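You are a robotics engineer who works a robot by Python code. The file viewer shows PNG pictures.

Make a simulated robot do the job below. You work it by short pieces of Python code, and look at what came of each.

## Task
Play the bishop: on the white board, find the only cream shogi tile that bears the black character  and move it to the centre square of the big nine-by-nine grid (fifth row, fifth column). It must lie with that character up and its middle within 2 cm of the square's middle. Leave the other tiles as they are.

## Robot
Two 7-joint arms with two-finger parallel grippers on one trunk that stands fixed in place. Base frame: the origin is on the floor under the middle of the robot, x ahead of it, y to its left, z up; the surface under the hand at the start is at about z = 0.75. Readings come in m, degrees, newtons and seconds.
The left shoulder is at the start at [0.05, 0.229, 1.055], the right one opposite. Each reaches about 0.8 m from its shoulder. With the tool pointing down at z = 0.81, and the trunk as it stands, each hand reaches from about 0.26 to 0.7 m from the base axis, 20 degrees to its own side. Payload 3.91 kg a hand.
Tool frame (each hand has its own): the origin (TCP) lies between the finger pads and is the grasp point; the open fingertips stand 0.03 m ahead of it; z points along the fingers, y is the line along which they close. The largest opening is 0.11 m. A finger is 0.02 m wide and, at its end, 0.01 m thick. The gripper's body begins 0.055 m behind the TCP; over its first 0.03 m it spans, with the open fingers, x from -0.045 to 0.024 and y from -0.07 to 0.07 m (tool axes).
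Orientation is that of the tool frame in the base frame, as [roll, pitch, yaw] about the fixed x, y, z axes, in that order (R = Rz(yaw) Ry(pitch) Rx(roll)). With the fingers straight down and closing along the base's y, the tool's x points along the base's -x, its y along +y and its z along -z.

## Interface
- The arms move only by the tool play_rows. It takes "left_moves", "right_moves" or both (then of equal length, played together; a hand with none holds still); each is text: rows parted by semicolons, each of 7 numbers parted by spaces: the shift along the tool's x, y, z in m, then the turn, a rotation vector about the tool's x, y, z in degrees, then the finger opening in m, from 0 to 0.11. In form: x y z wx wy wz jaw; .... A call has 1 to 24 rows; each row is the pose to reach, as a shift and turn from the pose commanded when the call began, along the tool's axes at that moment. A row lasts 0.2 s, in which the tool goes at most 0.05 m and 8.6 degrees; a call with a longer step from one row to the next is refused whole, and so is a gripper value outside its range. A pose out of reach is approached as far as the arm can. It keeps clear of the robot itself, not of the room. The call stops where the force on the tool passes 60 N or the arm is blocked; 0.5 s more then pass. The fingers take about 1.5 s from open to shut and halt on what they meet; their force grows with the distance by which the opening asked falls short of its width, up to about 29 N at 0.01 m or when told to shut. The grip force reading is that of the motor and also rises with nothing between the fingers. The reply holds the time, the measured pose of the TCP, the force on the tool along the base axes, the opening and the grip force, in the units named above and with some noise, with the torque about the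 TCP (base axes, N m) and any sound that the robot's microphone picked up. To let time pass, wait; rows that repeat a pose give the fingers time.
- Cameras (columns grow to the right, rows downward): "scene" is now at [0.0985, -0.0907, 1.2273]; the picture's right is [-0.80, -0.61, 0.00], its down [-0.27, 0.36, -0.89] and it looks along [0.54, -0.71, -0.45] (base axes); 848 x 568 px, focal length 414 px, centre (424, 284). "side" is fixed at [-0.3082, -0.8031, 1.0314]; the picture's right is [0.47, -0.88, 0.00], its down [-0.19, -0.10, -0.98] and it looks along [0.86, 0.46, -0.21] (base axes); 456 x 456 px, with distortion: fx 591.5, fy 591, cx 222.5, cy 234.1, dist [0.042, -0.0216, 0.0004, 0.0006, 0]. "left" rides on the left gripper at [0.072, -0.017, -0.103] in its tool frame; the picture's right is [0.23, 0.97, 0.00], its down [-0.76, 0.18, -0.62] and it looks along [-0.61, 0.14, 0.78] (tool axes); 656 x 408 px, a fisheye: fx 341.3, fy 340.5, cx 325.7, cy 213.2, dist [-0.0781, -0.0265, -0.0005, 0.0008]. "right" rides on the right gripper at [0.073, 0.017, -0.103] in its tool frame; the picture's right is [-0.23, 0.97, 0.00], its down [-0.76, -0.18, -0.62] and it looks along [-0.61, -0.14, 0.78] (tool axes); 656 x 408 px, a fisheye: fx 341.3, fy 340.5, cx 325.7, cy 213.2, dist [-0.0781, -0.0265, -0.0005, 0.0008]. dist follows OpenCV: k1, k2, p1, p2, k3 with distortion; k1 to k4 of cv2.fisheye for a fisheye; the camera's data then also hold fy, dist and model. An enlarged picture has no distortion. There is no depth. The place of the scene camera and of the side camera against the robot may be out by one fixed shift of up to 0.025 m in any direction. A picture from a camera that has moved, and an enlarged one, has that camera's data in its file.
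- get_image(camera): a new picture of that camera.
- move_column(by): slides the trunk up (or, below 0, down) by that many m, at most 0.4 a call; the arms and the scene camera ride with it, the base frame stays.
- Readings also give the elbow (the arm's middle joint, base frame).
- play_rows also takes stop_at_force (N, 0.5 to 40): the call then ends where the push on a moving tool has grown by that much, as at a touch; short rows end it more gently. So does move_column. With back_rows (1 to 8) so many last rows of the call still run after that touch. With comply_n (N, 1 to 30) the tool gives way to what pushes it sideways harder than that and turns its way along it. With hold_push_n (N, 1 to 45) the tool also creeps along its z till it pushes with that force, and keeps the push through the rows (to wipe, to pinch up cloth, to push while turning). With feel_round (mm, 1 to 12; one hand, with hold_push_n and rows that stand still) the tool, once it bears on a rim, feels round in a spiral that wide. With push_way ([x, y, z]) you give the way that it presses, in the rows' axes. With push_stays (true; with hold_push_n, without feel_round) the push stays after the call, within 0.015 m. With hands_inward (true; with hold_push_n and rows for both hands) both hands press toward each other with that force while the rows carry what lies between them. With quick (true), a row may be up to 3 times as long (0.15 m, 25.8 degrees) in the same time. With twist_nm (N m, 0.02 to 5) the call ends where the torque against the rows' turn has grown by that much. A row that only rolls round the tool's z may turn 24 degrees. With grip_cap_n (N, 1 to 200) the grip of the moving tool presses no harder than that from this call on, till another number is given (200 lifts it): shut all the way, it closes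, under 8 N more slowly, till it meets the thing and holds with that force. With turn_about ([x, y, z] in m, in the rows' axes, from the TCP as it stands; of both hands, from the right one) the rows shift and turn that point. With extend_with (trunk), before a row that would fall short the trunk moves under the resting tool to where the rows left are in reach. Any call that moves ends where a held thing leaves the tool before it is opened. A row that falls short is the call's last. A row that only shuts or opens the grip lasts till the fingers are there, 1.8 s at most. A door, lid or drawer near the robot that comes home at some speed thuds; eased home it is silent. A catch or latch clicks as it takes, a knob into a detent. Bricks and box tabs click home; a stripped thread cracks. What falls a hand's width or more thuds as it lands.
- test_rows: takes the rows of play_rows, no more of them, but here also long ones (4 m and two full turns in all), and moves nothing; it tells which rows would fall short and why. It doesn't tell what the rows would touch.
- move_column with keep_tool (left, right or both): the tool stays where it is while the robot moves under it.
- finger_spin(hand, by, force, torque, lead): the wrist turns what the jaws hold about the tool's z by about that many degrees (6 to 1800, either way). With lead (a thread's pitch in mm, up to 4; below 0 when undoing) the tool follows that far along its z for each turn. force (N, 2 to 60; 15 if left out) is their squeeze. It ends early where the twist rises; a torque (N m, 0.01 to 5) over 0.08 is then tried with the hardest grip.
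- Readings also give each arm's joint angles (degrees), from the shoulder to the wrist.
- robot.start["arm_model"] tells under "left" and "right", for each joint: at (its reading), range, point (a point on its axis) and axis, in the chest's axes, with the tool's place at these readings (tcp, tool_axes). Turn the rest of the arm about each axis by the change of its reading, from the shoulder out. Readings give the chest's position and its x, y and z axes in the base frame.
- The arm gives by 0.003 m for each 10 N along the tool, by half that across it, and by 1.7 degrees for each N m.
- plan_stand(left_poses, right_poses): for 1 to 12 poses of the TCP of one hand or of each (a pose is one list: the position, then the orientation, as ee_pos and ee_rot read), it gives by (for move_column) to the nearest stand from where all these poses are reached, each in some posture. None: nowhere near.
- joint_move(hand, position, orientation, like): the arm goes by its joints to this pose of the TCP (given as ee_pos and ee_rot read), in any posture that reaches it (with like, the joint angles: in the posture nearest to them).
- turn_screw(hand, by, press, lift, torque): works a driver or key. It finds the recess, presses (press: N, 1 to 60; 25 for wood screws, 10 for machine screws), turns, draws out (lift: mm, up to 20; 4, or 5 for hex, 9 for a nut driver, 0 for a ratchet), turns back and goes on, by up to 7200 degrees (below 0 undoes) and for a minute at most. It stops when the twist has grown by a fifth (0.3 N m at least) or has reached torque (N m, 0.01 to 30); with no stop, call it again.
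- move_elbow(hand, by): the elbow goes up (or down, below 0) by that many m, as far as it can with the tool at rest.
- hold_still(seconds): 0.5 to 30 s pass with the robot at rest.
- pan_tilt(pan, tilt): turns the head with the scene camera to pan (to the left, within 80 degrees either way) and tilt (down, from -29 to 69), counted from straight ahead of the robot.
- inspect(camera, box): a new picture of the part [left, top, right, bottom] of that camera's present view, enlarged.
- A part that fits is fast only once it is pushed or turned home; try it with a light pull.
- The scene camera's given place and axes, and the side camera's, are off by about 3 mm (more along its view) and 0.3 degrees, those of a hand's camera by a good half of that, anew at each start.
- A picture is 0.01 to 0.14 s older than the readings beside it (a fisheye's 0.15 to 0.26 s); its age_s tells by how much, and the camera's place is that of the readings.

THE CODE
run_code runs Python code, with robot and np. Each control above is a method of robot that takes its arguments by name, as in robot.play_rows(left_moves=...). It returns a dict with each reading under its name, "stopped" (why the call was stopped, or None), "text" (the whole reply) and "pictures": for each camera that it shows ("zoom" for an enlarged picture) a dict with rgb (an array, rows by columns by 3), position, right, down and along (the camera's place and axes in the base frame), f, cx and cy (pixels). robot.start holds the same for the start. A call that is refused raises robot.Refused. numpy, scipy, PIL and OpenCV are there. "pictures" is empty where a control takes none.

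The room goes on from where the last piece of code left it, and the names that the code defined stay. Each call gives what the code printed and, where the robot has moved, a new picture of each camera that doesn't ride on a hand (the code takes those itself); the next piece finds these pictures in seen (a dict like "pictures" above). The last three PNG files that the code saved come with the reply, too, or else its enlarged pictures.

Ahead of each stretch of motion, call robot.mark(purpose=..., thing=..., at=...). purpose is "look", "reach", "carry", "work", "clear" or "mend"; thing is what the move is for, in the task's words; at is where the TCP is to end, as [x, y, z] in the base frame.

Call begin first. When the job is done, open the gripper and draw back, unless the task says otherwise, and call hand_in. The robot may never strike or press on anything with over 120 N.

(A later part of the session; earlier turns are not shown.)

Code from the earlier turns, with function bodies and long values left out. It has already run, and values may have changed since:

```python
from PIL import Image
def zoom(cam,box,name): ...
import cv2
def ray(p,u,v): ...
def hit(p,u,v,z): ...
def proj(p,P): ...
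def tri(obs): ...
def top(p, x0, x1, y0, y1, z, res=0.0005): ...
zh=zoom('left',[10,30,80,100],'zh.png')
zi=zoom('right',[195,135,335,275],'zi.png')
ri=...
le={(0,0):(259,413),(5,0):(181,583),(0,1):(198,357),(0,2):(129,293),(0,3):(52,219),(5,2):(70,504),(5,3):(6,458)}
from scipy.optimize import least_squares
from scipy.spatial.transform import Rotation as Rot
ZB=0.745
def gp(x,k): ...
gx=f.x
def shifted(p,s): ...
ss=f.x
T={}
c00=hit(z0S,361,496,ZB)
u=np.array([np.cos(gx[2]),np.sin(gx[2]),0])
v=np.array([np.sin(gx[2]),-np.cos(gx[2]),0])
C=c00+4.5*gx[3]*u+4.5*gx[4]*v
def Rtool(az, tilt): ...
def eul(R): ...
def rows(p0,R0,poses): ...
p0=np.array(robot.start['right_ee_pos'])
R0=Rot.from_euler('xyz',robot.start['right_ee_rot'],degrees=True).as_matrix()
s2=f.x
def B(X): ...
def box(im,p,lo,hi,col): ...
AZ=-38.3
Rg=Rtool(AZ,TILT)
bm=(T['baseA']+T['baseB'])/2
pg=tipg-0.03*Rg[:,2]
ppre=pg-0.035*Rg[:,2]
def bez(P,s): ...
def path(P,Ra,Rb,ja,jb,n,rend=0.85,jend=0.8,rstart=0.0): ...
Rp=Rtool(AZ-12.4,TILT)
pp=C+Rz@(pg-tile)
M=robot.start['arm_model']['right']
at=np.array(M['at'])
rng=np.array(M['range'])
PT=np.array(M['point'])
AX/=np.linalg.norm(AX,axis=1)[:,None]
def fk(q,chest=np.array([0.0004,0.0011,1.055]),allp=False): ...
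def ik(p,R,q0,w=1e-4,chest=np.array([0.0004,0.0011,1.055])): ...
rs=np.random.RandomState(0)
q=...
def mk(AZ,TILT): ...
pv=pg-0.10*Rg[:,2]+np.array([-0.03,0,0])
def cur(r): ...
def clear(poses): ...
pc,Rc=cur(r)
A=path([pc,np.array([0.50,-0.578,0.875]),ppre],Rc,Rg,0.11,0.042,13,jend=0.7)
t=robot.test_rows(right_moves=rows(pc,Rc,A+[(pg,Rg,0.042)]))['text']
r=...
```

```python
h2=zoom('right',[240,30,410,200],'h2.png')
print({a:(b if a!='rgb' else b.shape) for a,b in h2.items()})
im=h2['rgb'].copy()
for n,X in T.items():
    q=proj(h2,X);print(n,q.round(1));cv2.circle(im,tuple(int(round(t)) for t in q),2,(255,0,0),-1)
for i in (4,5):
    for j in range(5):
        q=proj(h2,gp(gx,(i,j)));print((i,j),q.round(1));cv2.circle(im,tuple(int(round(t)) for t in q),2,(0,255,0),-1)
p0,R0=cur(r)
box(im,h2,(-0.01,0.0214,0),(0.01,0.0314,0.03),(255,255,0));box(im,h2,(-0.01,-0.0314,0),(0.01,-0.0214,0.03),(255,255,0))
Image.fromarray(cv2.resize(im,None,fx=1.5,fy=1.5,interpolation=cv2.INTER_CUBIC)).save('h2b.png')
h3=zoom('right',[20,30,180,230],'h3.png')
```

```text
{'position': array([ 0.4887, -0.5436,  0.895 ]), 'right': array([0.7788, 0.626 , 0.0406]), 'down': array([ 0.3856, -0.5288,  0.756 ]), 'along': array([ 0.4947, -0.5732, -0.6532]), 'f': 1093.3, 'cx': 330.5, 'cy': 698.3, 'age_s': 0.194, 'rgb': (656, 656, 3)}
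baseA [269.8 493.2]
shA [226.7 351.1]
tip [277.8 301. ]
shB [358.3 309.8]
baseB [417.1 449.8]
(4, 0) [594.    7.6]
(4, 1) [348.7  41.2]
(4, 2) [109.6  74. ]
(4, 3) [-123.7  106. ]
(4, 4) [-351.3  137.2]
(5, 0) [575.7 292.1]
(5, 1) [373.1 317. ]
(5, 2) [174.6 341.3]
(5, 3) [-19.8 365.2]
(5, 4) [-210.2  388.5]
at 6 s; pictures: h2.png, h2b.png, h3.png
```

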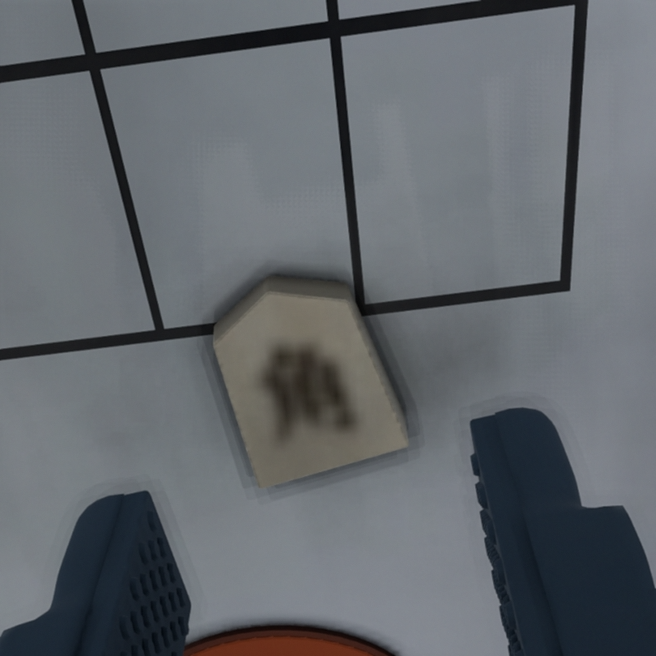

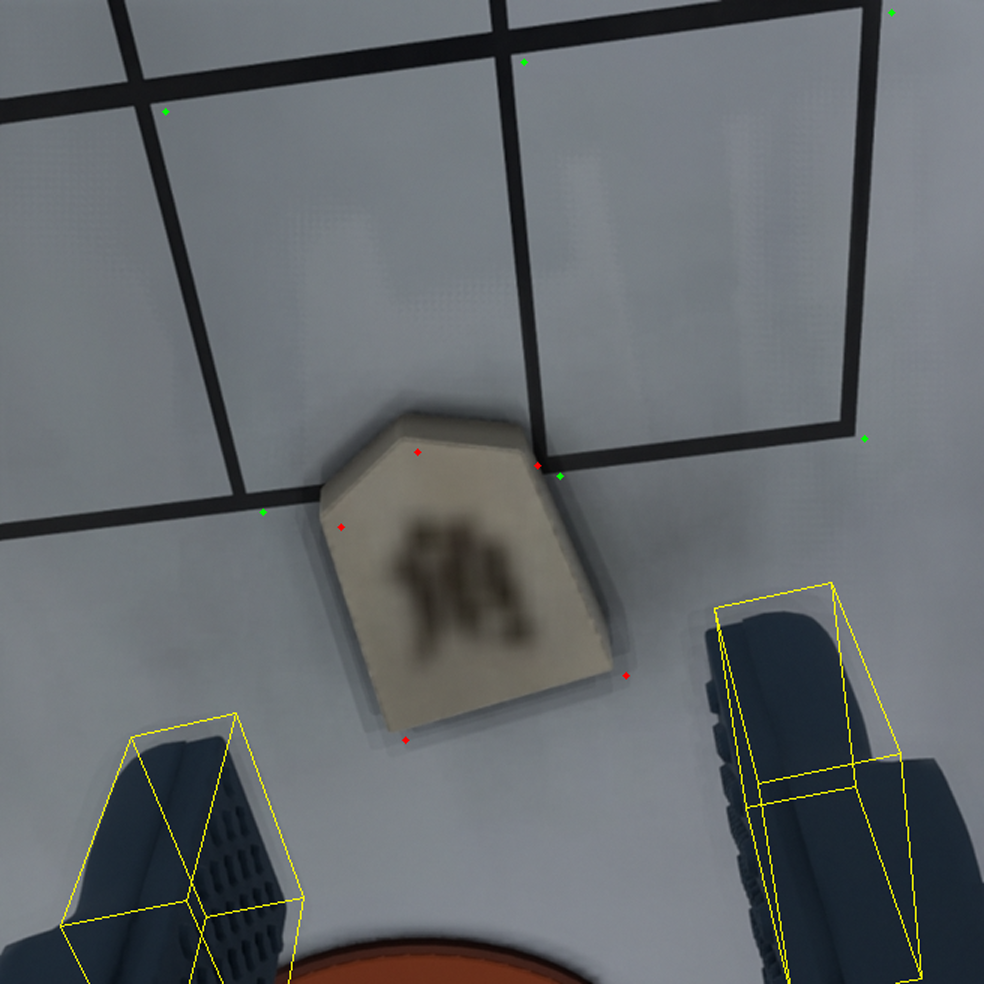

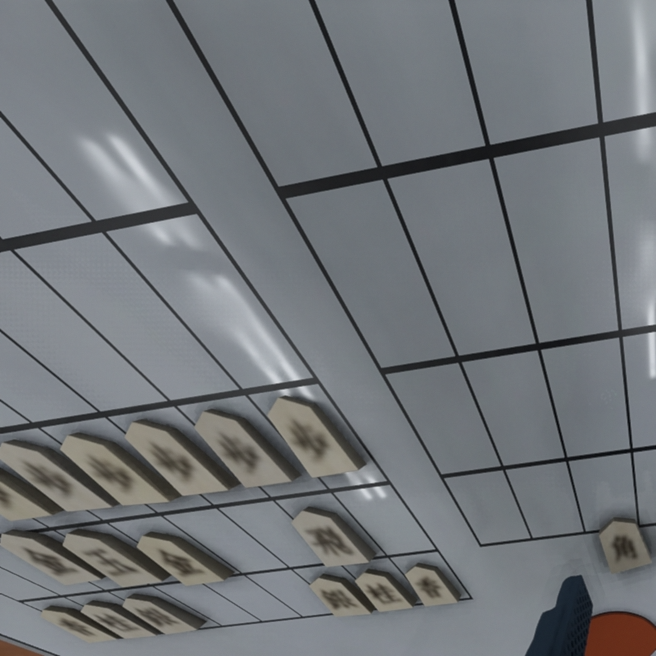

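```python
ob={(4,0):(581,1),(4,1):(335,29),(4,2):(94,61),(5,0):(565,286),(5,1):(361,310),(5,2):(160,334)}
f=least_squares(lambda s:np.concatenate([proj(shifted(h2,s),gp(gx,k))-ob[k] for k in ob]),np.zeros(3));print('cam shift',f.x.round(4),np.abs(f.fun).max())
for n,a,z in [('baseA',(260,487),0.754),('baseB',(408,446),0.754),('shA',(214,346),0.75),('shB',(349,299),0.75),('tip',(267,291),0.7497)]:
    X=hit(h2,*a,z);print(n,X.round(4),T[n].round(4),'tool',(R0.T@(X-p0)).round(4))
print(p0,pg,R0.T@(pg-p0))
```

```text
cam shift [ 0.0022  0.0002 -0.    ] 4.21809254776565
baseA [ 0.5537 -0.6335  0.754 ] [ 0.5559 -0.6337  0.7537] tool [-0.0077 -0.0135  0.0562]
baseB [ 0.5675 -0.6131  0.754 ] [ 0.5692 -0.6128  0.7539] tool [-0.006   0.011   0.0558]
shA [ 0.535  -0.6191  0.75  ] [ 0.5369 -0.6187  0.7499] tool [ 0.0163 -0.0138  0.0557]
shB [ 0.546  -0.6013  0.75  ] [ 0.5481 -0.6017  0.75  ] tool [0.0186 0.0071 0.0552]
tip [ 0.5361 -0.6076  0.7497] [ 0.5381 -0.6077  0.7501] tool [ 0.0225 -0.004   0.0548]
[ 0.5479 -0.6115  0.8077] [ 0.55410635 -0.61663938  0.77705691] [-0.00211538 -0.00010447  0.03161401]
at 6 s; pictures: none, as the robot has not moved
```

```python
d=np.array([-0.002,-0.0012,0.032])
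rs_='; '.join('%.5f %.5f %.5f 0 0 0 0.042'%tuple(d*s) for s in (0.3,0.6,0.85,1.0))
r=robot.play_rows(right_moves=rs_,stop_at_force=4);print(r['stopped'],r['text'])
h4=zoom('right',[240,70,410,240],'h4.png')
s4=zoom('side',[345,265,415,325],'s4.png')
s5=zoom('scene',[375,255,440,300],'s5.png')
```

```text
stopped in row 4 (right hand): the force on the tool changed by as much as was asked; the commanded pose now lies on the row's line, as far along as the tool got clock: 7.6
left_ee_pos: [0.4812, -0.019, 0.8951]
left_ee_rot: [-180.0, 0.0, 180.0]
left_contact_force: [0.0, -1.0, 0.2]
left_moment: [-0.01, 0.02, -0.01]
left_finger_gap: 0.1102
left_gripper_force: 0.0
left_joint angles: [101.8, 4.0, -72.9, 68.4, -85.2, 110.8, -112.9]
left_elbow: [0.3522, 0.2347, 0.9801]
right_ee_pos: [0.5536, -0.6167, 0.7828]
right_ee_rot: [-179.8, 11.0, 141.8]
right_contact_force: [-0.9, 0.5, 0.4]
right_moment: [0.07, 0.0, 0.0]
right_finger_gap: 0.0428
right_gripper_force: 0.3
right_joint angles: [-66.8, 138.1, 15.2, 26.7, 148.5, -73.1, 7.8]
right_elbow: [0.2732, -0.4338, 0.9819]
right joints allow a turn about the tool's z of: [160.0, -180.0]
trunk travel left (down, up): [-0.128, 0.375]
chest position: [0.0012, -0.0011, 0.9073]
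chest axes: [[1.0, 0.0, 0.0], [0.0, 1.0, 0.0], [0.0, 0.0, 1.0]]
head pan, tilt: [-52.7, 26.5]
stopped in row 4 (right hand): the force on the tool changed by as much as was asked; the commanded pose now lies on the row's line, as far along as the tool got
at 8 s; pictures: scene, side, h4.png, s4.png, s5.png
```

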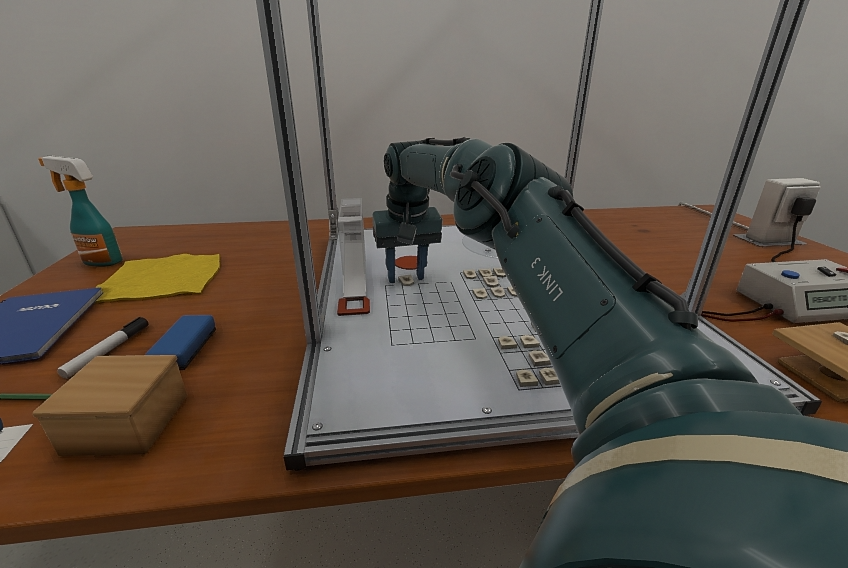

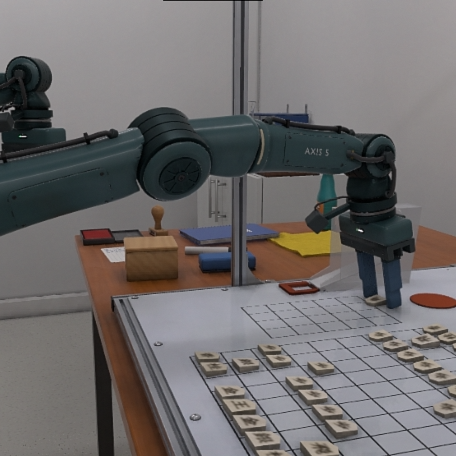

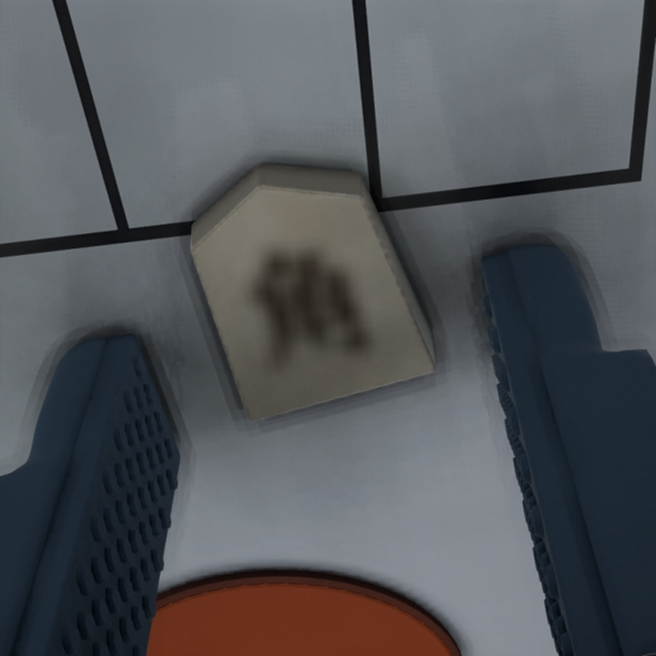

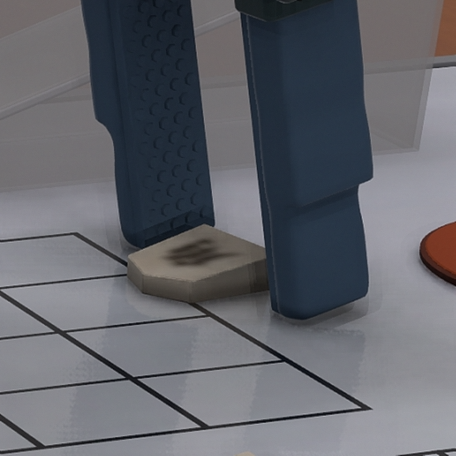

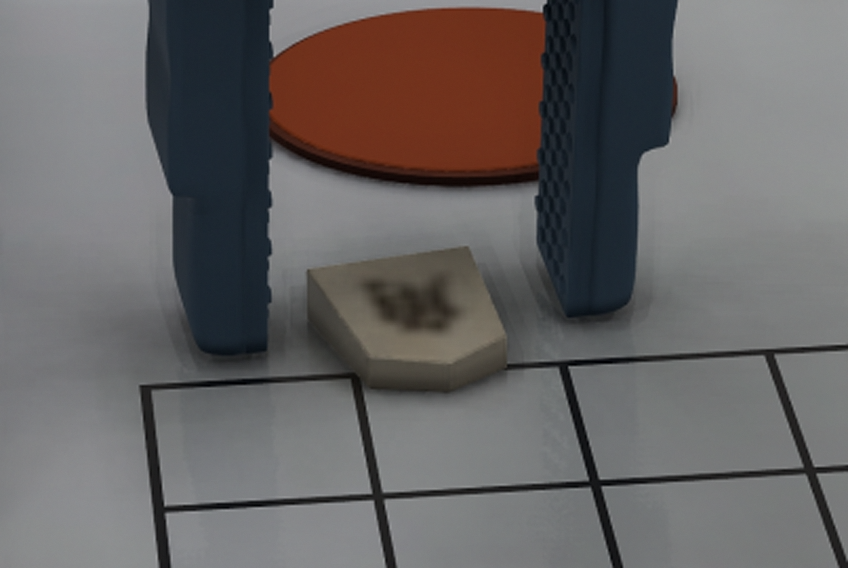

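```python
p0,R0=cur(r)
ob={(5,0):(635,174),(5,1):(376,204),(5,2):(123,234)}
f=least_squares(lambda s:np.concatenate([proj(shifted(h4,s),gp(gx,k))-ob[k] for k in ob]),np.zeros(3));print('cam shift',f.x.round(4),np.abs(f.fun).max())
for n,a,z in [('baseA',(252,419),0.754),('baseB',(434,372),0.754),('shA',(192,250),0.75),('shB',(364,198),0.75),('tip',(257,185),0.7497)]:
    X=hit(h4,*a,z);print(n,X.round(4),'tool',(R0.T@(X-p0)).round(4))
s5S=shifted(s5,ss);s4S=shifted(s4,s2)
for k in [(5,0),(5,1),(5,2),(5,3),(5,4)]:print(k,proj(s5S,gp(gx,k)).round(0),proj(s4S,gp(gx,k)).round(0))
for nm,p in (('s4b',s4S),('s5b',s5S)):
    im=p['rgb'].copy()
    box(im,p,(-0.01,0.0214,0),(0.01,0.0314,0.03),(255,255,0));box(im,p,(-0.01,-0.0314,0),(0.01,-0.0214,0.03),(255,255,0))
    for y in(-0.0314,-0.0214,0.0214,0.0314):
        for x in(-0.01,0.01):
            X=p0+R0@np.array([x,y,0.03]);X[2]=ZB;cv2.circle(im,tuple(int(round(t)) for t in proj(p,X)),2,(255,0,0),-1)
    Image.fromarray(im).save(nm+'.png')
print('lowest corner',(p0+R0@np.array([0.01,0,0.03]))[2]-ZB)
for dz in(0.003,0.006,0.01,0.015,0.02):
    print(dz,robot.test_rows(right_moves='0 0 %f 0 0 0 0.042'%dz)['text'])
```

```text
cam shift [ 0.0037 -0.0017 -0.0028] 0.7435865383163787
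baseA [ 0.5539 -0.6332  0.754 ] tool [-0.0048 -0.0127  0.0303]
baseB [ 0.5677 -0.6128  0.754 ] tool [-0.0031  0.0119  0.0299]
shA [ 0.5345 -0.6185  0.75  ] tool [ 0.0198 -0.0131  0.0296]
shB [ 0.5463 -0.6008  0.75  ] tool [0.0215 0.0081 0.0292]
tip [ 0.5357 -0.607   0.7497] tool [ 0.026  -0.0034  0.0287]
(5, 0) [141. 397.] [ 77. 232.]
(5, 1) [351. 384.] [143. 272.]
(5, 2) [560. 371.] [214. 314.]
(5, 3) [766. 359.] [290. 359.]
(5, 4) [970. 346.] [371. 408.]
lowest corner 0.0064432739550663864
0.003 every row is in reach
0.006 every row is in reach
0.01 every row is in reach
0.015 right hand would fall short: row 1 (row 1: joint 1, 5 at its end (1 is at the shoulder); short by 0.007 m and 0.0 degrees; another posture of the arm reaches the last pose; with extend_with the robot looks for a place from which the rows are in reach)
0.02 right hand would fall short: row 1 (row 1: joint 1, 5 at its end (1 is at the shoulder); short by 0.01 m and 0.0 degrees; another posture of the arm reaches the last pose; with extend_with the robot looks for a place from which the rows are in reach)
at 8 s; pictures: scene, side, s4b.png, s5b.png
```

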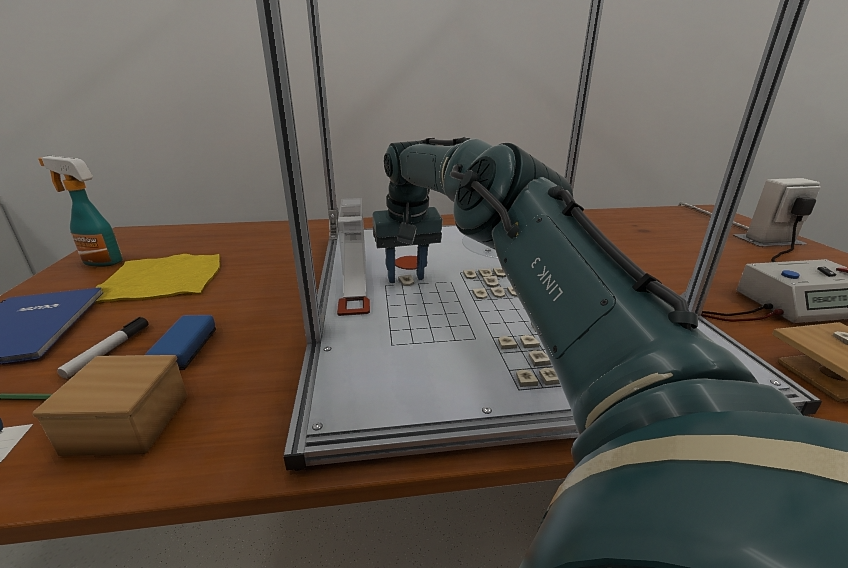

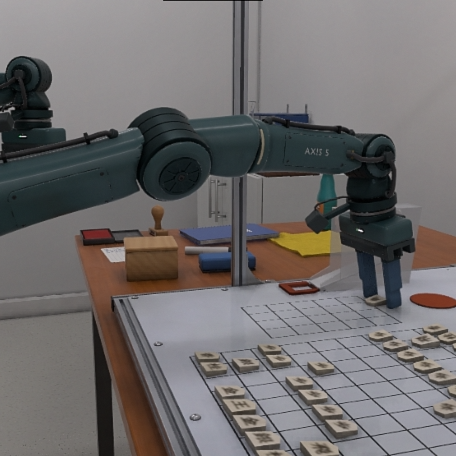

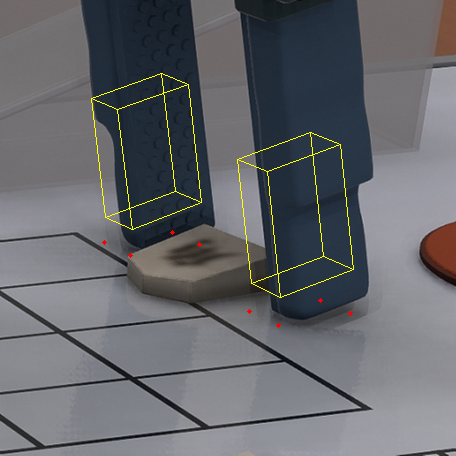

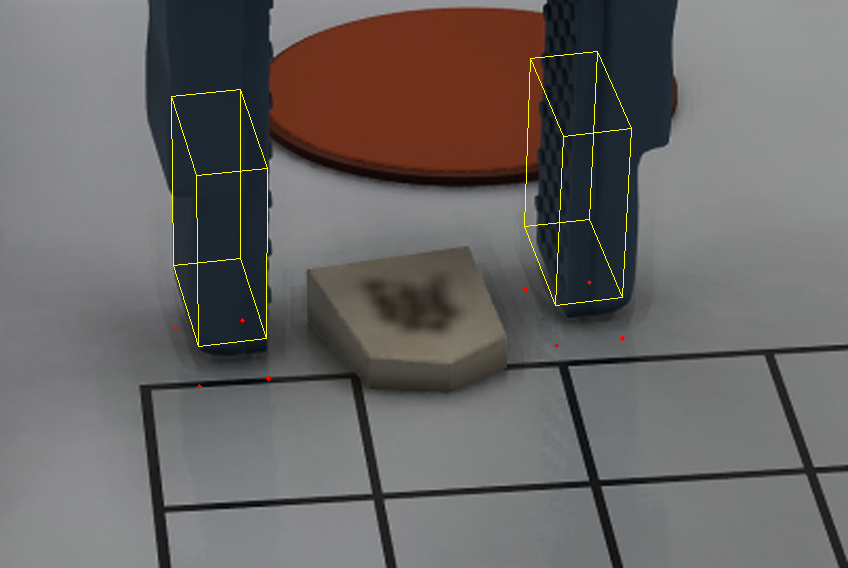

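```python
s6=zoom('side',[362,288,410,318],'s6.png')
s7=zoom('scene',[380,266,432,296],'s7.png')
for nm,p in(('s6',s6),('s7',s7)):
    im=p['rgb'].astype(float);im=np.clip((im-40)*2.2,0,255).astype(np.uint8)
    Image.fromarray(cv2.resize(im,None,fx=2 if nm=='s6' else 1.2,fy=2 if nm=='s6' else 1.2,interpolation=cv2.INTER_CUBIC)).save(nm+'c.png')
    print(p['f'])
```

```text
5669.7
6629.1
at 8 s; pictures: s7.png, s6c.png, s7c.png
```

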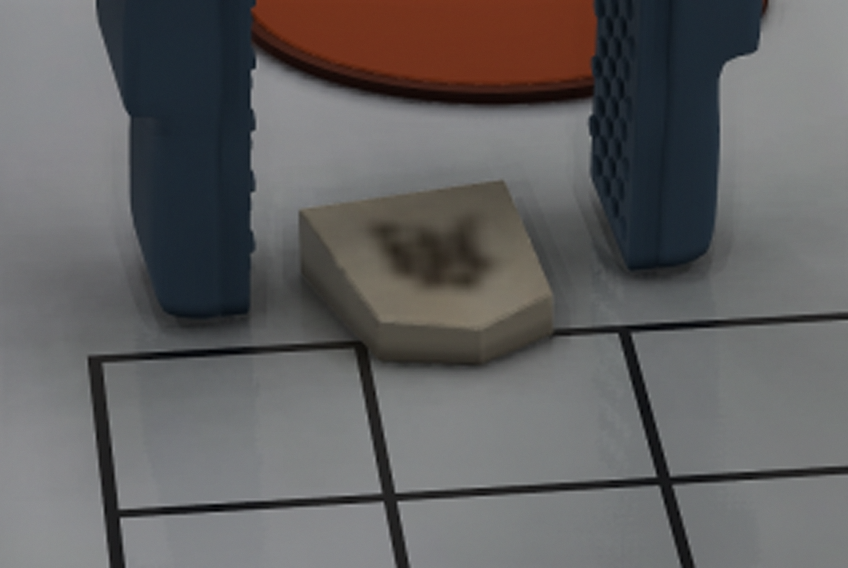

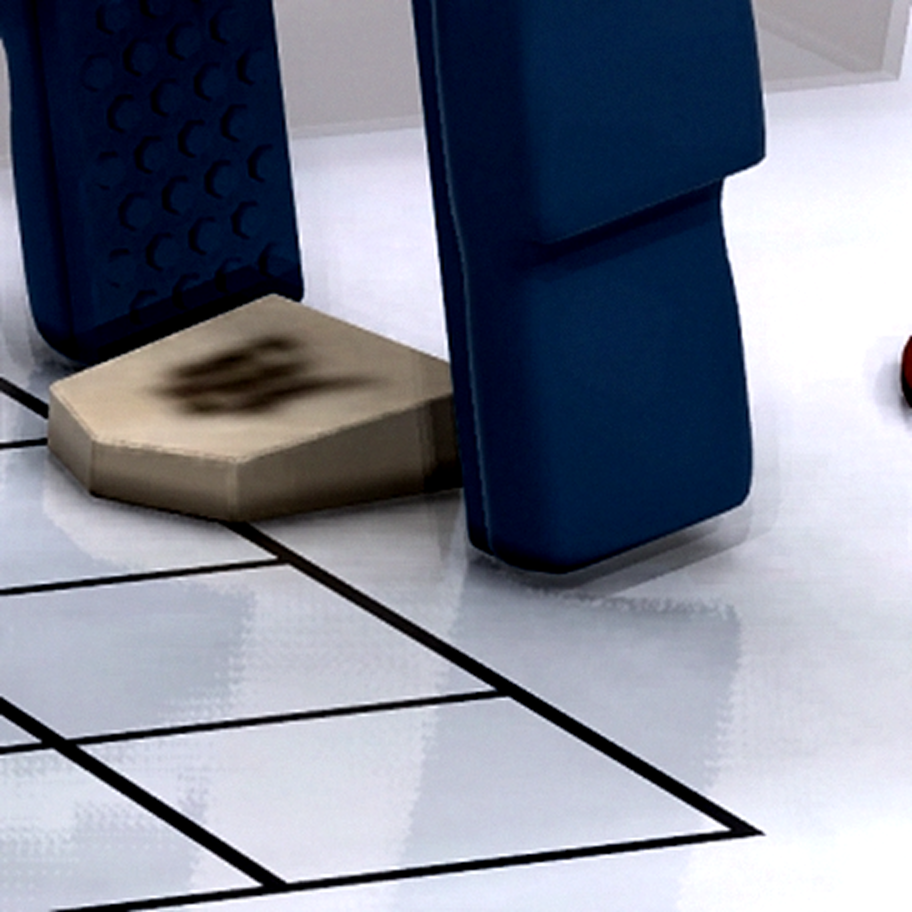

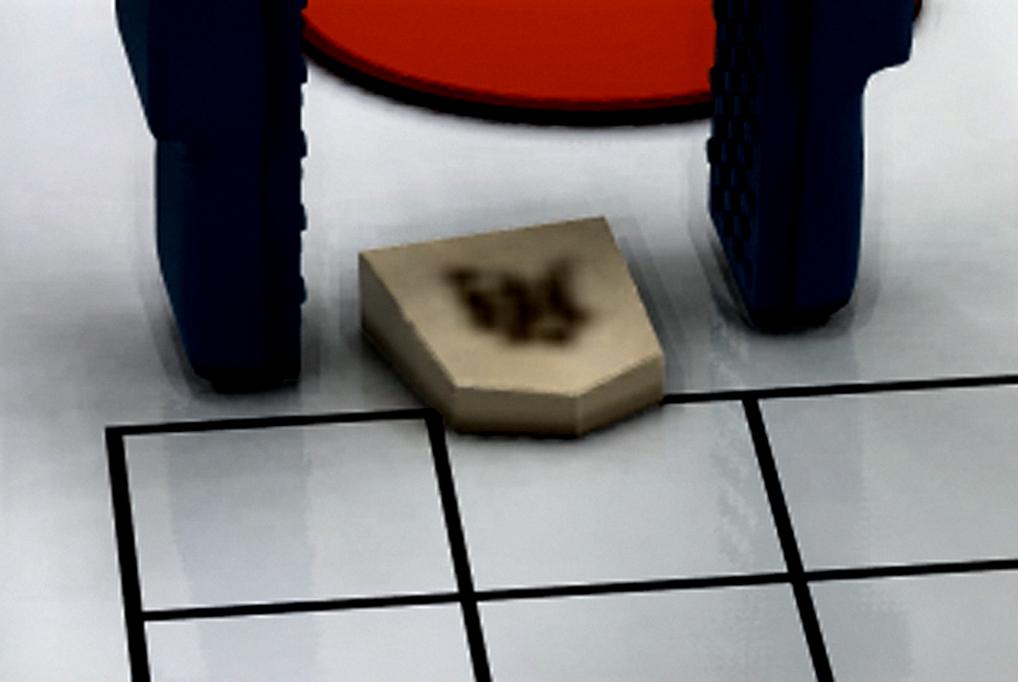

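```python
r=robot.play_rows(right_moves='0 0 0 0 0 0 0.0',grip_cap_n=12);print(r['stopped'],r['text'])
h5=zoom('right',[240,70,410,240],'h5.png')
s8=zoom('side',[345,265,415,325],'s8.png')
s9=zoom('scene',[375,255,440,300],'s9.png')
```

```text
None clock: 9.1
left_ee_pos: [0.4809, -0.019, 0.8946]
left_ee_rot: [-180.0, 0.0, 180.0]
left_contact_force: [-0.3, -0.5, 0.6]
left_mean force: [-0.11, -0.15, -0.02]
left_moment: [-0.02, 0.02, 0.02]
left_finger_gap: 0.1102
left_gripper_force: 0.1
left_joint angles: [101.8, 4.0, -72.9, 68.4, -85.2, 110.8, -112.9]
left_elbow: [0.3522, 0.2347, 0.9801]
right_ee_pos: [0.554, -0.6171, 0.7828]
right_ee_rot: [-179.9, 11.0, 141.8]
right_contact_force: [0.4, 0.8, 0.6]
right_mean force: [0.1, 0.01, 0.18]
right_moment: [-0.03, -0.01, -0.03]
right_finger_gap: 0.024
right_gripper_force: 10.3
right_joint angles: [-67.2, 138.2, 15.5, 26.0, 148.6, -73.4, 7.6]
right_elbow: [0.2749, -0.4336, 0.9821]
right joints allow a turn about the tool's z of: [160.0, -180.0]
trunk travel left (down, up): [-0.128, 0.375]
chest position: [0.0012, -0.0011, 0.9073]
chest axes: [[1.0, 0.0, 0.0], [0.0, 1.0, 0.0], [0.0, 0.0, 1.0]]
head pan, tilt: [-52.7, 26.5]
at 9 s; pictures: scene, side, h5.png, s8.png, s9.png
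```

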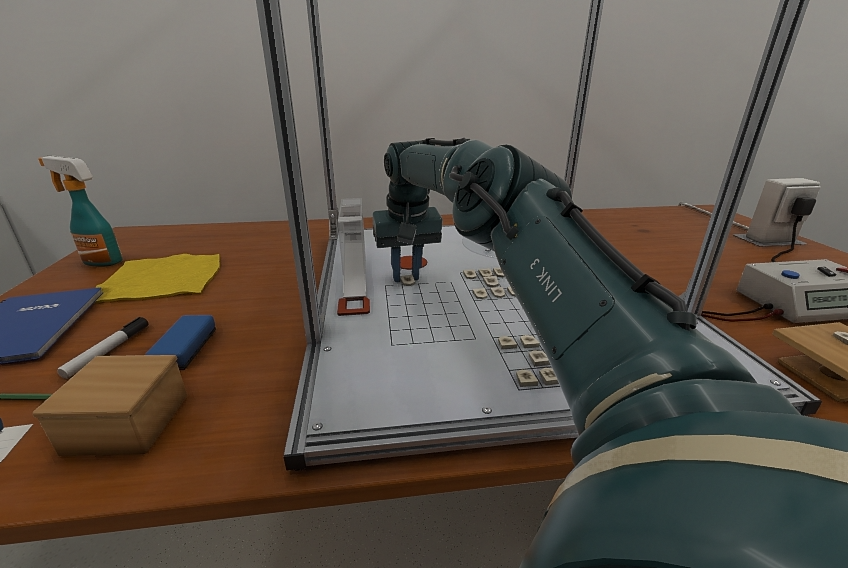

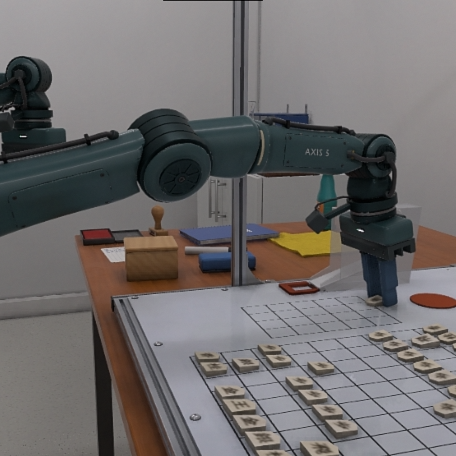

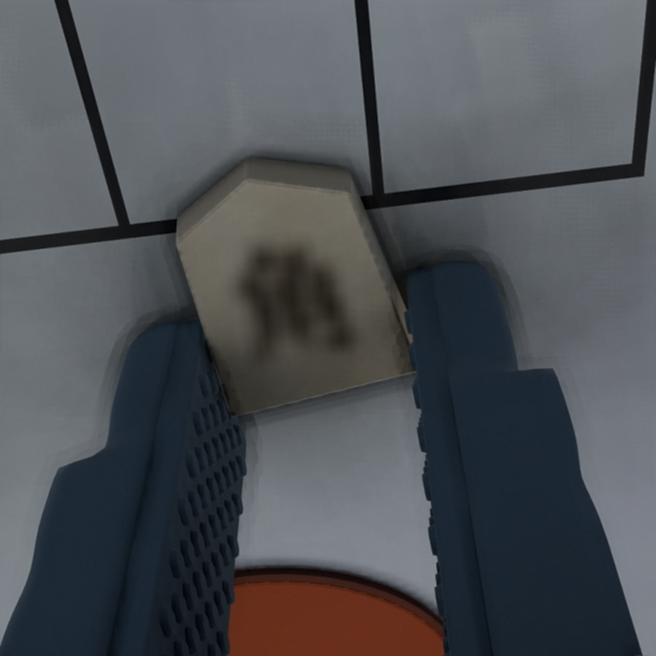

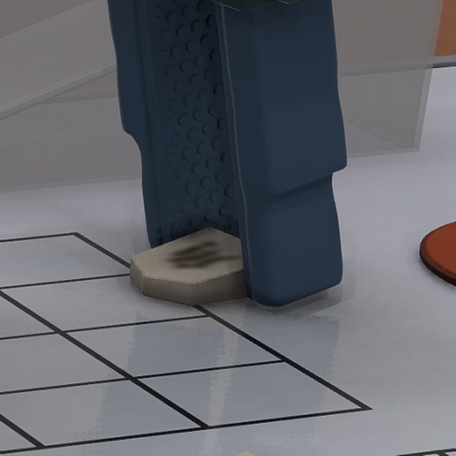

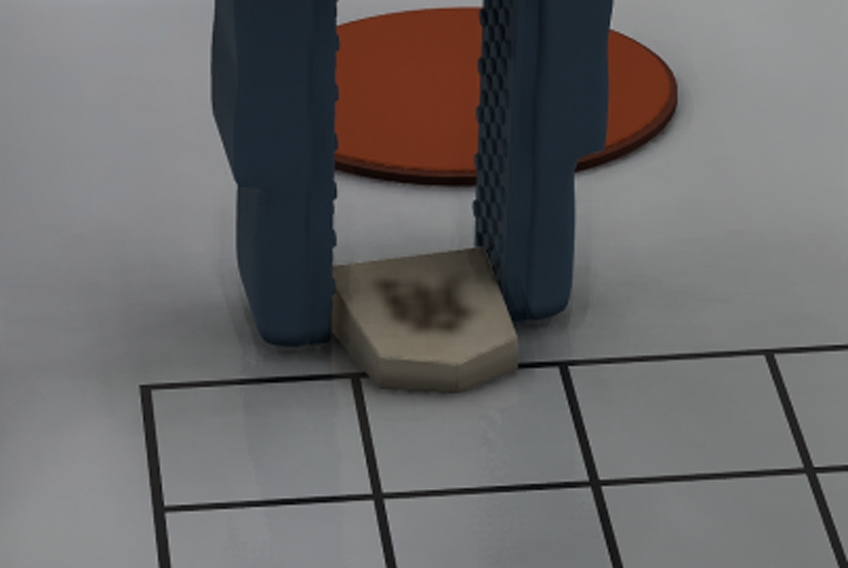

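```python
p1,R1=cur(r)
Z2=0.7505
Tc={}
for n,a,z in [('baseA',(233,416),Z2+0.009),('baseB',(414,372),Z2+0.009),('shA',(177,246),Z2+0.005),('shB',(349,193),Z2+0.005),('tip',(245,180),Z2+0.0047)]:
    Tc[n]=hit(h5,*a,z)
b=(Tc['baseA']+Tc['baseB'])/2;ax=b-Tc['tip'];ang=np.degrees(np.arctan2(ax[1],ax[0]))
mid=(b+Tc['tip'])/2;mid[2]=Z2
print('tile heading',ang,'mid',mid,'in tool',R1.T@(mid-p1))
cam=zi['position'];C2=cam+(C-cam)*(Z2-cam[2])/(ZB-cam[2]);print('C2',C2)
Rz=Rot.from_euler('z',np.degrees(gx[2])-ang,degrees=True).as_matrix()
Rp=Rz@R1;pp=C2+Rz@(p1-mid);ph=pp+[0,0,0.02]
print(pp,eul(Rp))
K=path([p1,p1+[-0.015,0.008,0.075],ph+[0.02,0.005,0.05],ph],R1,Rp,0,0,14,rstart=0.1,rend=0.9)
print(np.round([k[0] for k in K],3),clear([(a,b_,0.024) for a,b_,c in K]))
t=robot.test_rows(right_moves=rows(p1,R1,K+[(pp,Rp,0),(pp-[0,0,0.006],Rp,0)]))['text'];print(t)
if 'every row' in t:
    robot.mark(purpose='carry',thing='the bishop tile (角), to the centre square',at=[float(x) for x in pp])
    r=robot.play_rows(right_moves=rows(p1,R1,K));print(r['stopped'],r['text'])
    H6=robot.get_image(camera='right')['pictures']['right'];Image.fromarray(H6['rgb']).save('h6f.png')
    h6=zoom('right',[220,30,430,240],'h6.png')
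```

```text
tile heading -34.692261504078736 mid [ 0.54427994 -0.61291858  0.7505    ] in tool [ 0.01619968 -0.00267303  0.02976036]
C2 [ 0.28063905 -0.6835222   0.7505    ]
[ 0.28946336 -0.68936132  0.7828    ] [-179.9         11.         131.5836637]
[[ 0.551 -0.617  0.793]
 [ 0.541 -0.617  0.805]
 [ 0.525 -0.62   0.817]
 [ 0.504 -0.626  0.826]
 [ 0.48  -0.632  0.833]
 [ 0.453 -0.64   0.837]
 [ 0.426 -0.648  0.84 ]
 [ 0.398 -0.656  0.84 ]
 [ 0.372 -0.664  0.838]
 [ 0.347 -0.672  0.834]
 [ 0.325 -0.678  0.828]
 [ 0.308 -0.684  0.82 ]
 [ 0.295 -0.688  0.811]
 [ 0.289 -0.689  0.803]] 0.016399999999999998
every row is in reach
stopped in row 8 (right hand): the held thing left the tool; the commanded pose is now the measured one clock: 11.0
left_ee_pos: [0.4806, -0.019, 0.8942]
left_ee_rot: [-180.0, 0.0, 180.0]
left_contact_force: [-0.8, 0.0, 0.5]
left_moment: [-0.02, -0.04, -0.01]
left_finger_gap: 0.1102
left_gripper_force: 0.1
left_joint angles: [101.7, 4.1, -72.9, 68.5, -85.2, 110.8, -112.9]
left_elbow: [0.3528, 0.2324, 0.9774]
right_ee_pos: [0.4545, -0.6404, 0.8363]
right_ee_rot: [179.8, 11.3, 138.0]
right_contact_force: [-0.9, -0.3, -0.1]
right_moment: [0.0, -0.05, 0.01]
right_finger_gap: 0.0166
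right_gripper_force: 0.1
right_joint angles: [-31.1, 125.1, 3.8, 58.1, 128.7, -71.3, 19.0]
right_elbow: [0.1586, -0.4833, 1.0504]
right joints allow a turn about the tool's z of: [160.0, -190.0]
trunk travel left (down, up): [-0.128, 0.375]
chest position: [-0.0015, 0.0, 0.9064]
chest axes: [[1.0, -0.0002, 0.0009], [0.0002, 1.0, 0.0004], [-0.0009, -0.0004, 1.0]]
head pan, tilt: [-52.7, 26.6]
stopped in row 8 (right hand): the held thing left the tool; the commanded pose is now the measured one
at 11 s; pictures: scene, side, h6f.png, h6.png
```

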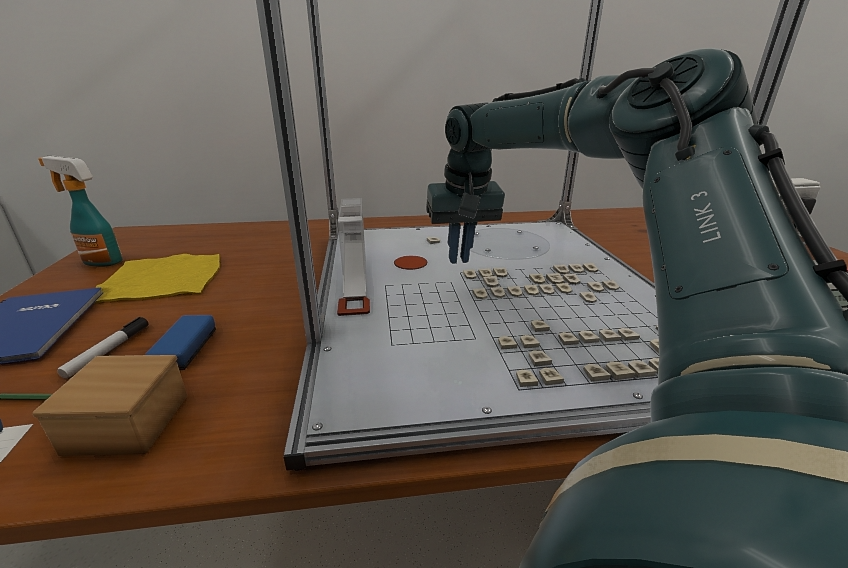

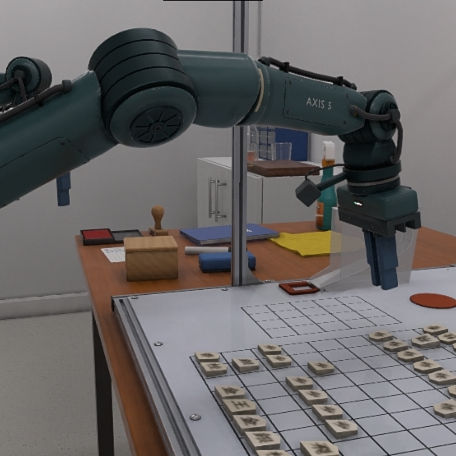

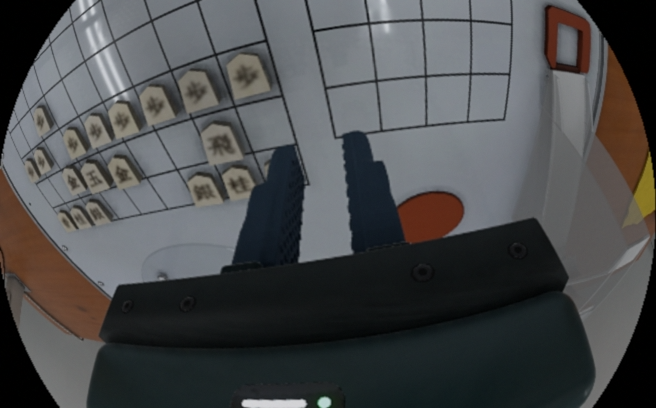

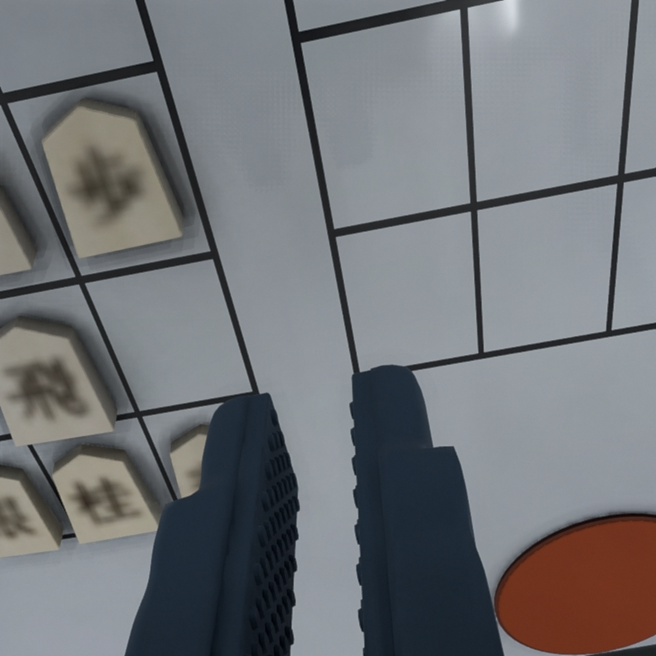

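```python
t1=zoom('scene',[410,225,458,257],'t1.png')
t2=zoom('scene',[320,190,620,390],'t2.png')
t1S=shifted(t1,ss)
print(hit(t1S,424,284,ZB+0.004),B(hit(t1S,424,284,ZB+0.004)))
t3=zoom('scene',[455,250,665,395],'t3.png')
```

```text
[ 0.63416587 -0.81451519  0.749     ] [ 0.199  -0.0819  0.004 ]
at 12 s; pictures: t1.png, t2.png, t3.png
```

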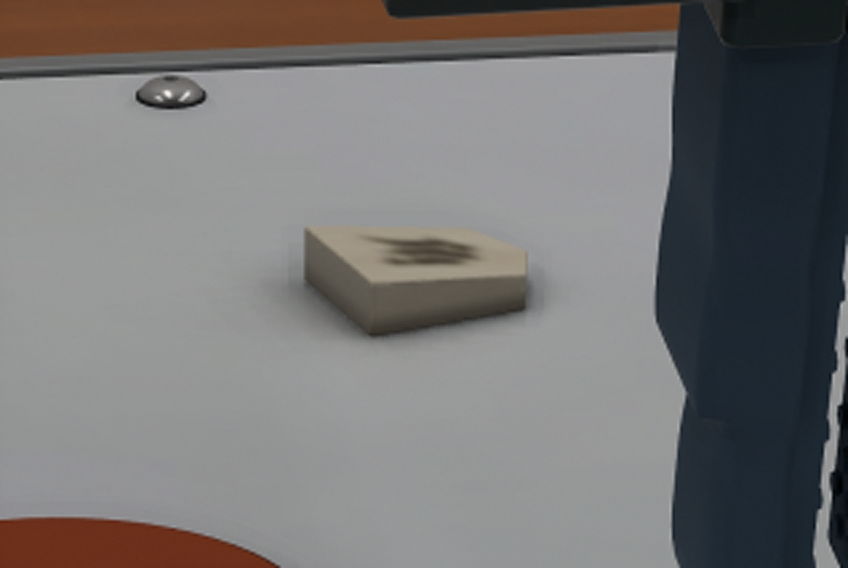

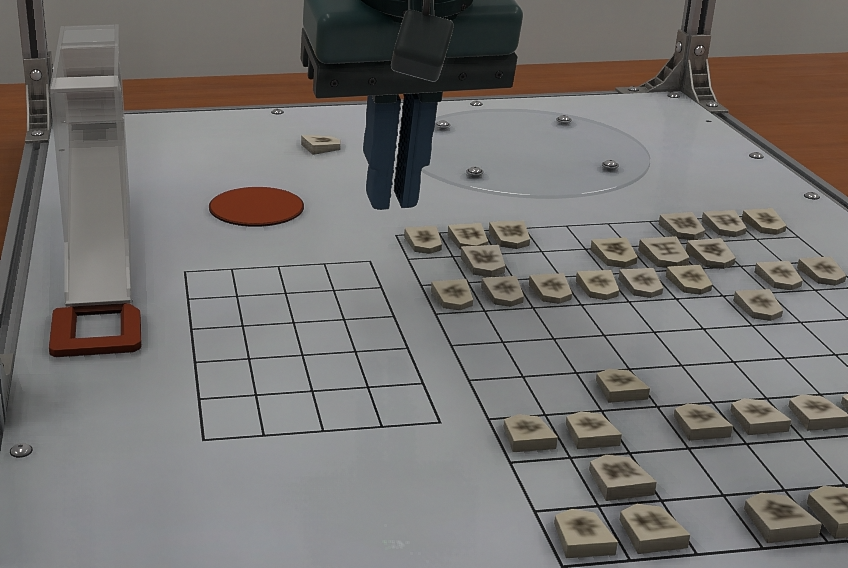

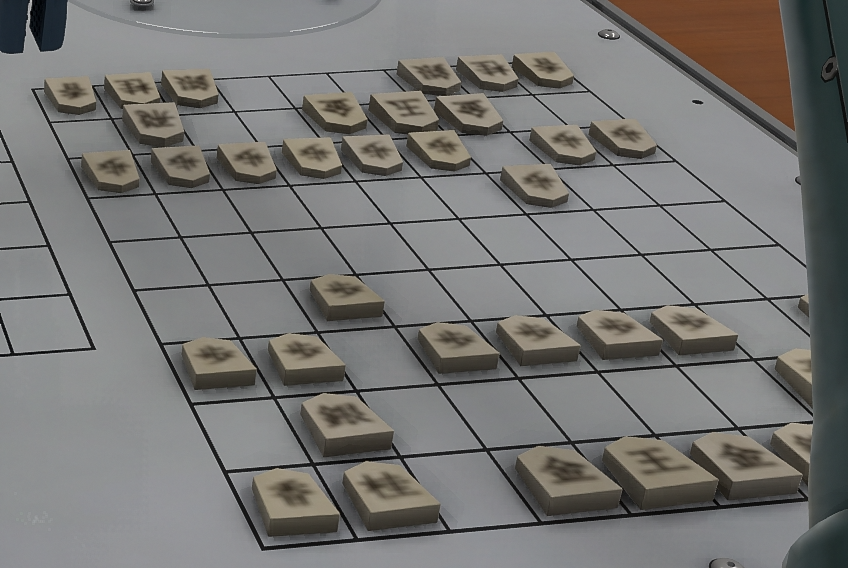

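```python
r=robot.hold_still(seconds=0.5) if False else r
# refit grid with the near hand pictures, board height free
obsH=[(h2,{(4,0):(581,1),(4,1):(335,29),(4,2):(94,61),(5,0):(565,286),(5,1):(361,310),(5,2):(160,334)}),
      (h4,{(5,0):(635,174),(5,1):(376,204),(5,2):(123,234)}),
      (h6,{(4,4):(333,233),(4,3):(473,207),(4,2):(621,180),(5,3):(481,354),(5,2):(609,333),(3,4):(297,38),(3,3):(464,5)}),
      (zi,ri)]
def gp2(x,k):
    a=x[2];u=np.array([np.cos(a),np.sin(a),0]);v=np.array([np.sin(a),-np.cos(a),0])
    return np.array([x[0],x[1],x[5]])+u*k[0]*x[3]+v*k[1]*x[4]
def mount(p,m):
    Rc=np.stack([p['right'],p['down'],p['along']],1)
    return shifted(p,np.r_[Rc@m[:3],Rc@m[3:]])
def res(x):
    e=[]
    for p,ob in obsH:
        q=mount(p,x[6:12])
        for k in ob:e+=list((hit(q,*ob[k],x[5])-gp2(x,k))[:2]/0.0005)
    for k in le:e+=list((hit(zh,*le[k],x[5])-gp2(x,k))[:2]/0.005)
    e+=list(x[6:9]/0.002)+list(x[9:12]/0.003)+[(x[5]-0.7505)/0.001]
    return np.array(e)
f=least_squares(res,np.r_[gx,0.75,np.zeros(6)]);g2=f.x;print(g2.round(4),np.degrees(g2[2]),np.abs(f.fun).max())
sc2={(0,0):(203,440),(0,4):(440,423),(5,0):(185,271),(5,4):(371,262)}
print('big corner in small-grid units',((c00-gp(gx,(0,0)))@u/gx[3]),((c00-gp(gx,(0,0)))@v/gx[4]))
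bi=(c00-gp(gx,(0,0)))@u/gx[3];bj=(c00-gp(gx,(0,0)))@v/gx[4]
sc2[(bi,bj)]=(563,566);sc2[(bi+9,bj)]=(396,236)
def res2(s): return np.r_[np.concatenate([proj(shifted(t2,s),gp2(g2,k))-sc2[k] for k in sc2])/0.7,s[3:]/0.005]
f=least_squares(res2,np.zeros(6));s3=f.x;print(s3.round(4),f.fun.round(1))
t1S=shifted(t1,s3);ZB2=g2[5]
N={}
for n,a,z in [('base near bottom',(372,335),0),('base far bottom',(305,279),0),('sh near bottom',(525,309),0),('base near top',(372,283),0.009),('base far top',(305,229),0.009),('sh near top',(526,274),0.005),('tip',(527,251),0.0047),('sh far top',(472,230),0.005)]:
    X=hit(t1S,*a,ZB2+z);N[n]=X;d=X[:2]-[0.05,-0.229];print(n,X.round(4),np.linalg.norm(d).round(4),np.degrees(np.arctan2(d[1],d[0])).round(1))
C3=gp2(g2,(bi+4.5,bj+4.5));print('centre',C3)
# arm length
for q4 in (2,5,10,15,20,30):
    q=at.copy();q[3]=q4;ps=fk(q,allp=True)[2];print(q4,np.linalg.norm(ps[5]-ps[1]).round(4))
tl=zoom('left',[0,40,120,220],'tl.png')
```

```text
[ 4.385e-01 -4.485e-01 -7.841e-01  3.730e-02  2.980e-02  7.486e-01
  5.000e-04  5.000e-04 -1.500e-03  1.200e-03 -1.000e-04 -6.000e-04] -44.924496209616784 1.867262113421364
big corner in small-grid units -3.0145469190278624 4.811983233103172
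[ 0.014  -0.0055 -0.0017 -0.0064 -0.0023  0.0037] [ 0.4 -0.5  1.4 -1.2 -0.1  1.3 -0.5 -0.8 -0.8  1.1 -0.4 -0.2 -1.3 -0.5
  0.7]
base near bottom [ 0.6315 -0.7976  0.7486] 0.8133 -44.4
base far bottom [ 0.6526 -0.8099  0.7486] 0.837 -43.9
sh near bottom [ 0.6206 -0.8192  0.7486] 0.821 -46.0
base near top [ 0.6295 -0.7948  0.7576] 0.8099 -44.3
base far top [ 0.6502 -0.8066  0.7576] 0.833 -43.9
sh near top [ 0.621  -0.8198  0.7536] 0.8216 -46.0
tip [ 0.6268 -0.8283  0.7533] 0.8318 -46.1
sh far top [ 0.6377 -0.8299  0.7536] 0.8405 -45.6
centre [ 0.28147235 -0.68436654  0.74863274]
2 0.6105
5 0.6111
10 0.6111
15 0.6099
20 0.6076
30 0.5995
at 12 s; pictures: tl.png
```

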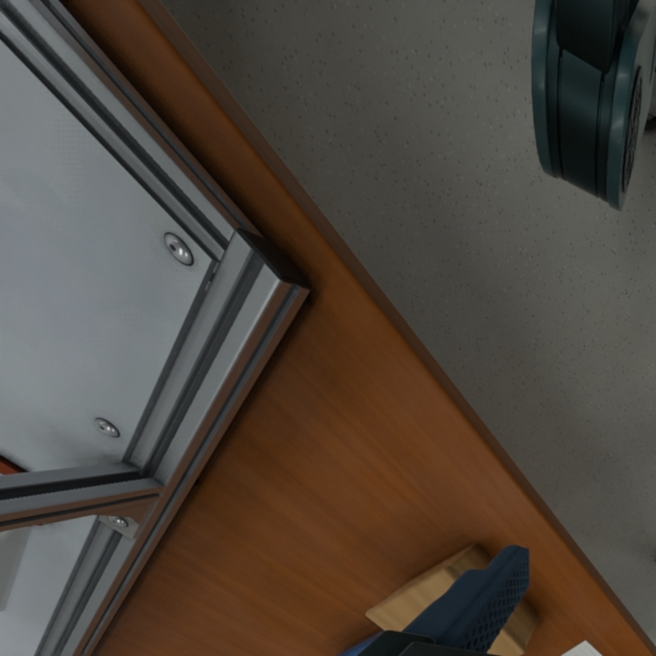

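```python
u1=zoom('scene',[0,270,300,470],'u1.png')
u2=zoom('side',[90,200,290,320],'u2.png')
L1=robot.get_image(camera='left')['pictures']['left'];Image.fromarray(L1['rgb']).save('left1.png')
Sn=robot.get_image(camera='scene')['pictures']['scene']
print({a:(b if a!='rgb' else b.shape) for a,b in u1.items()})
```

```text
{'position': array([ 0.0985, -0.0907,  1.0797]), 'right': array([-0.7952, -0.6063,  0.    ]), 'down': array([-0.271 ,  0.3554, -0.8946]), 'along': array([ 0.5424, -0.7114, -0.4469]), 'f': 1171.1, 'cx': 1198.5, 'cy': 40.9, 'age_s': 0.04, 'rgb': (568, 848, 3)}
at 12 s; pictures: u1.png, u2.png, left1.png
```

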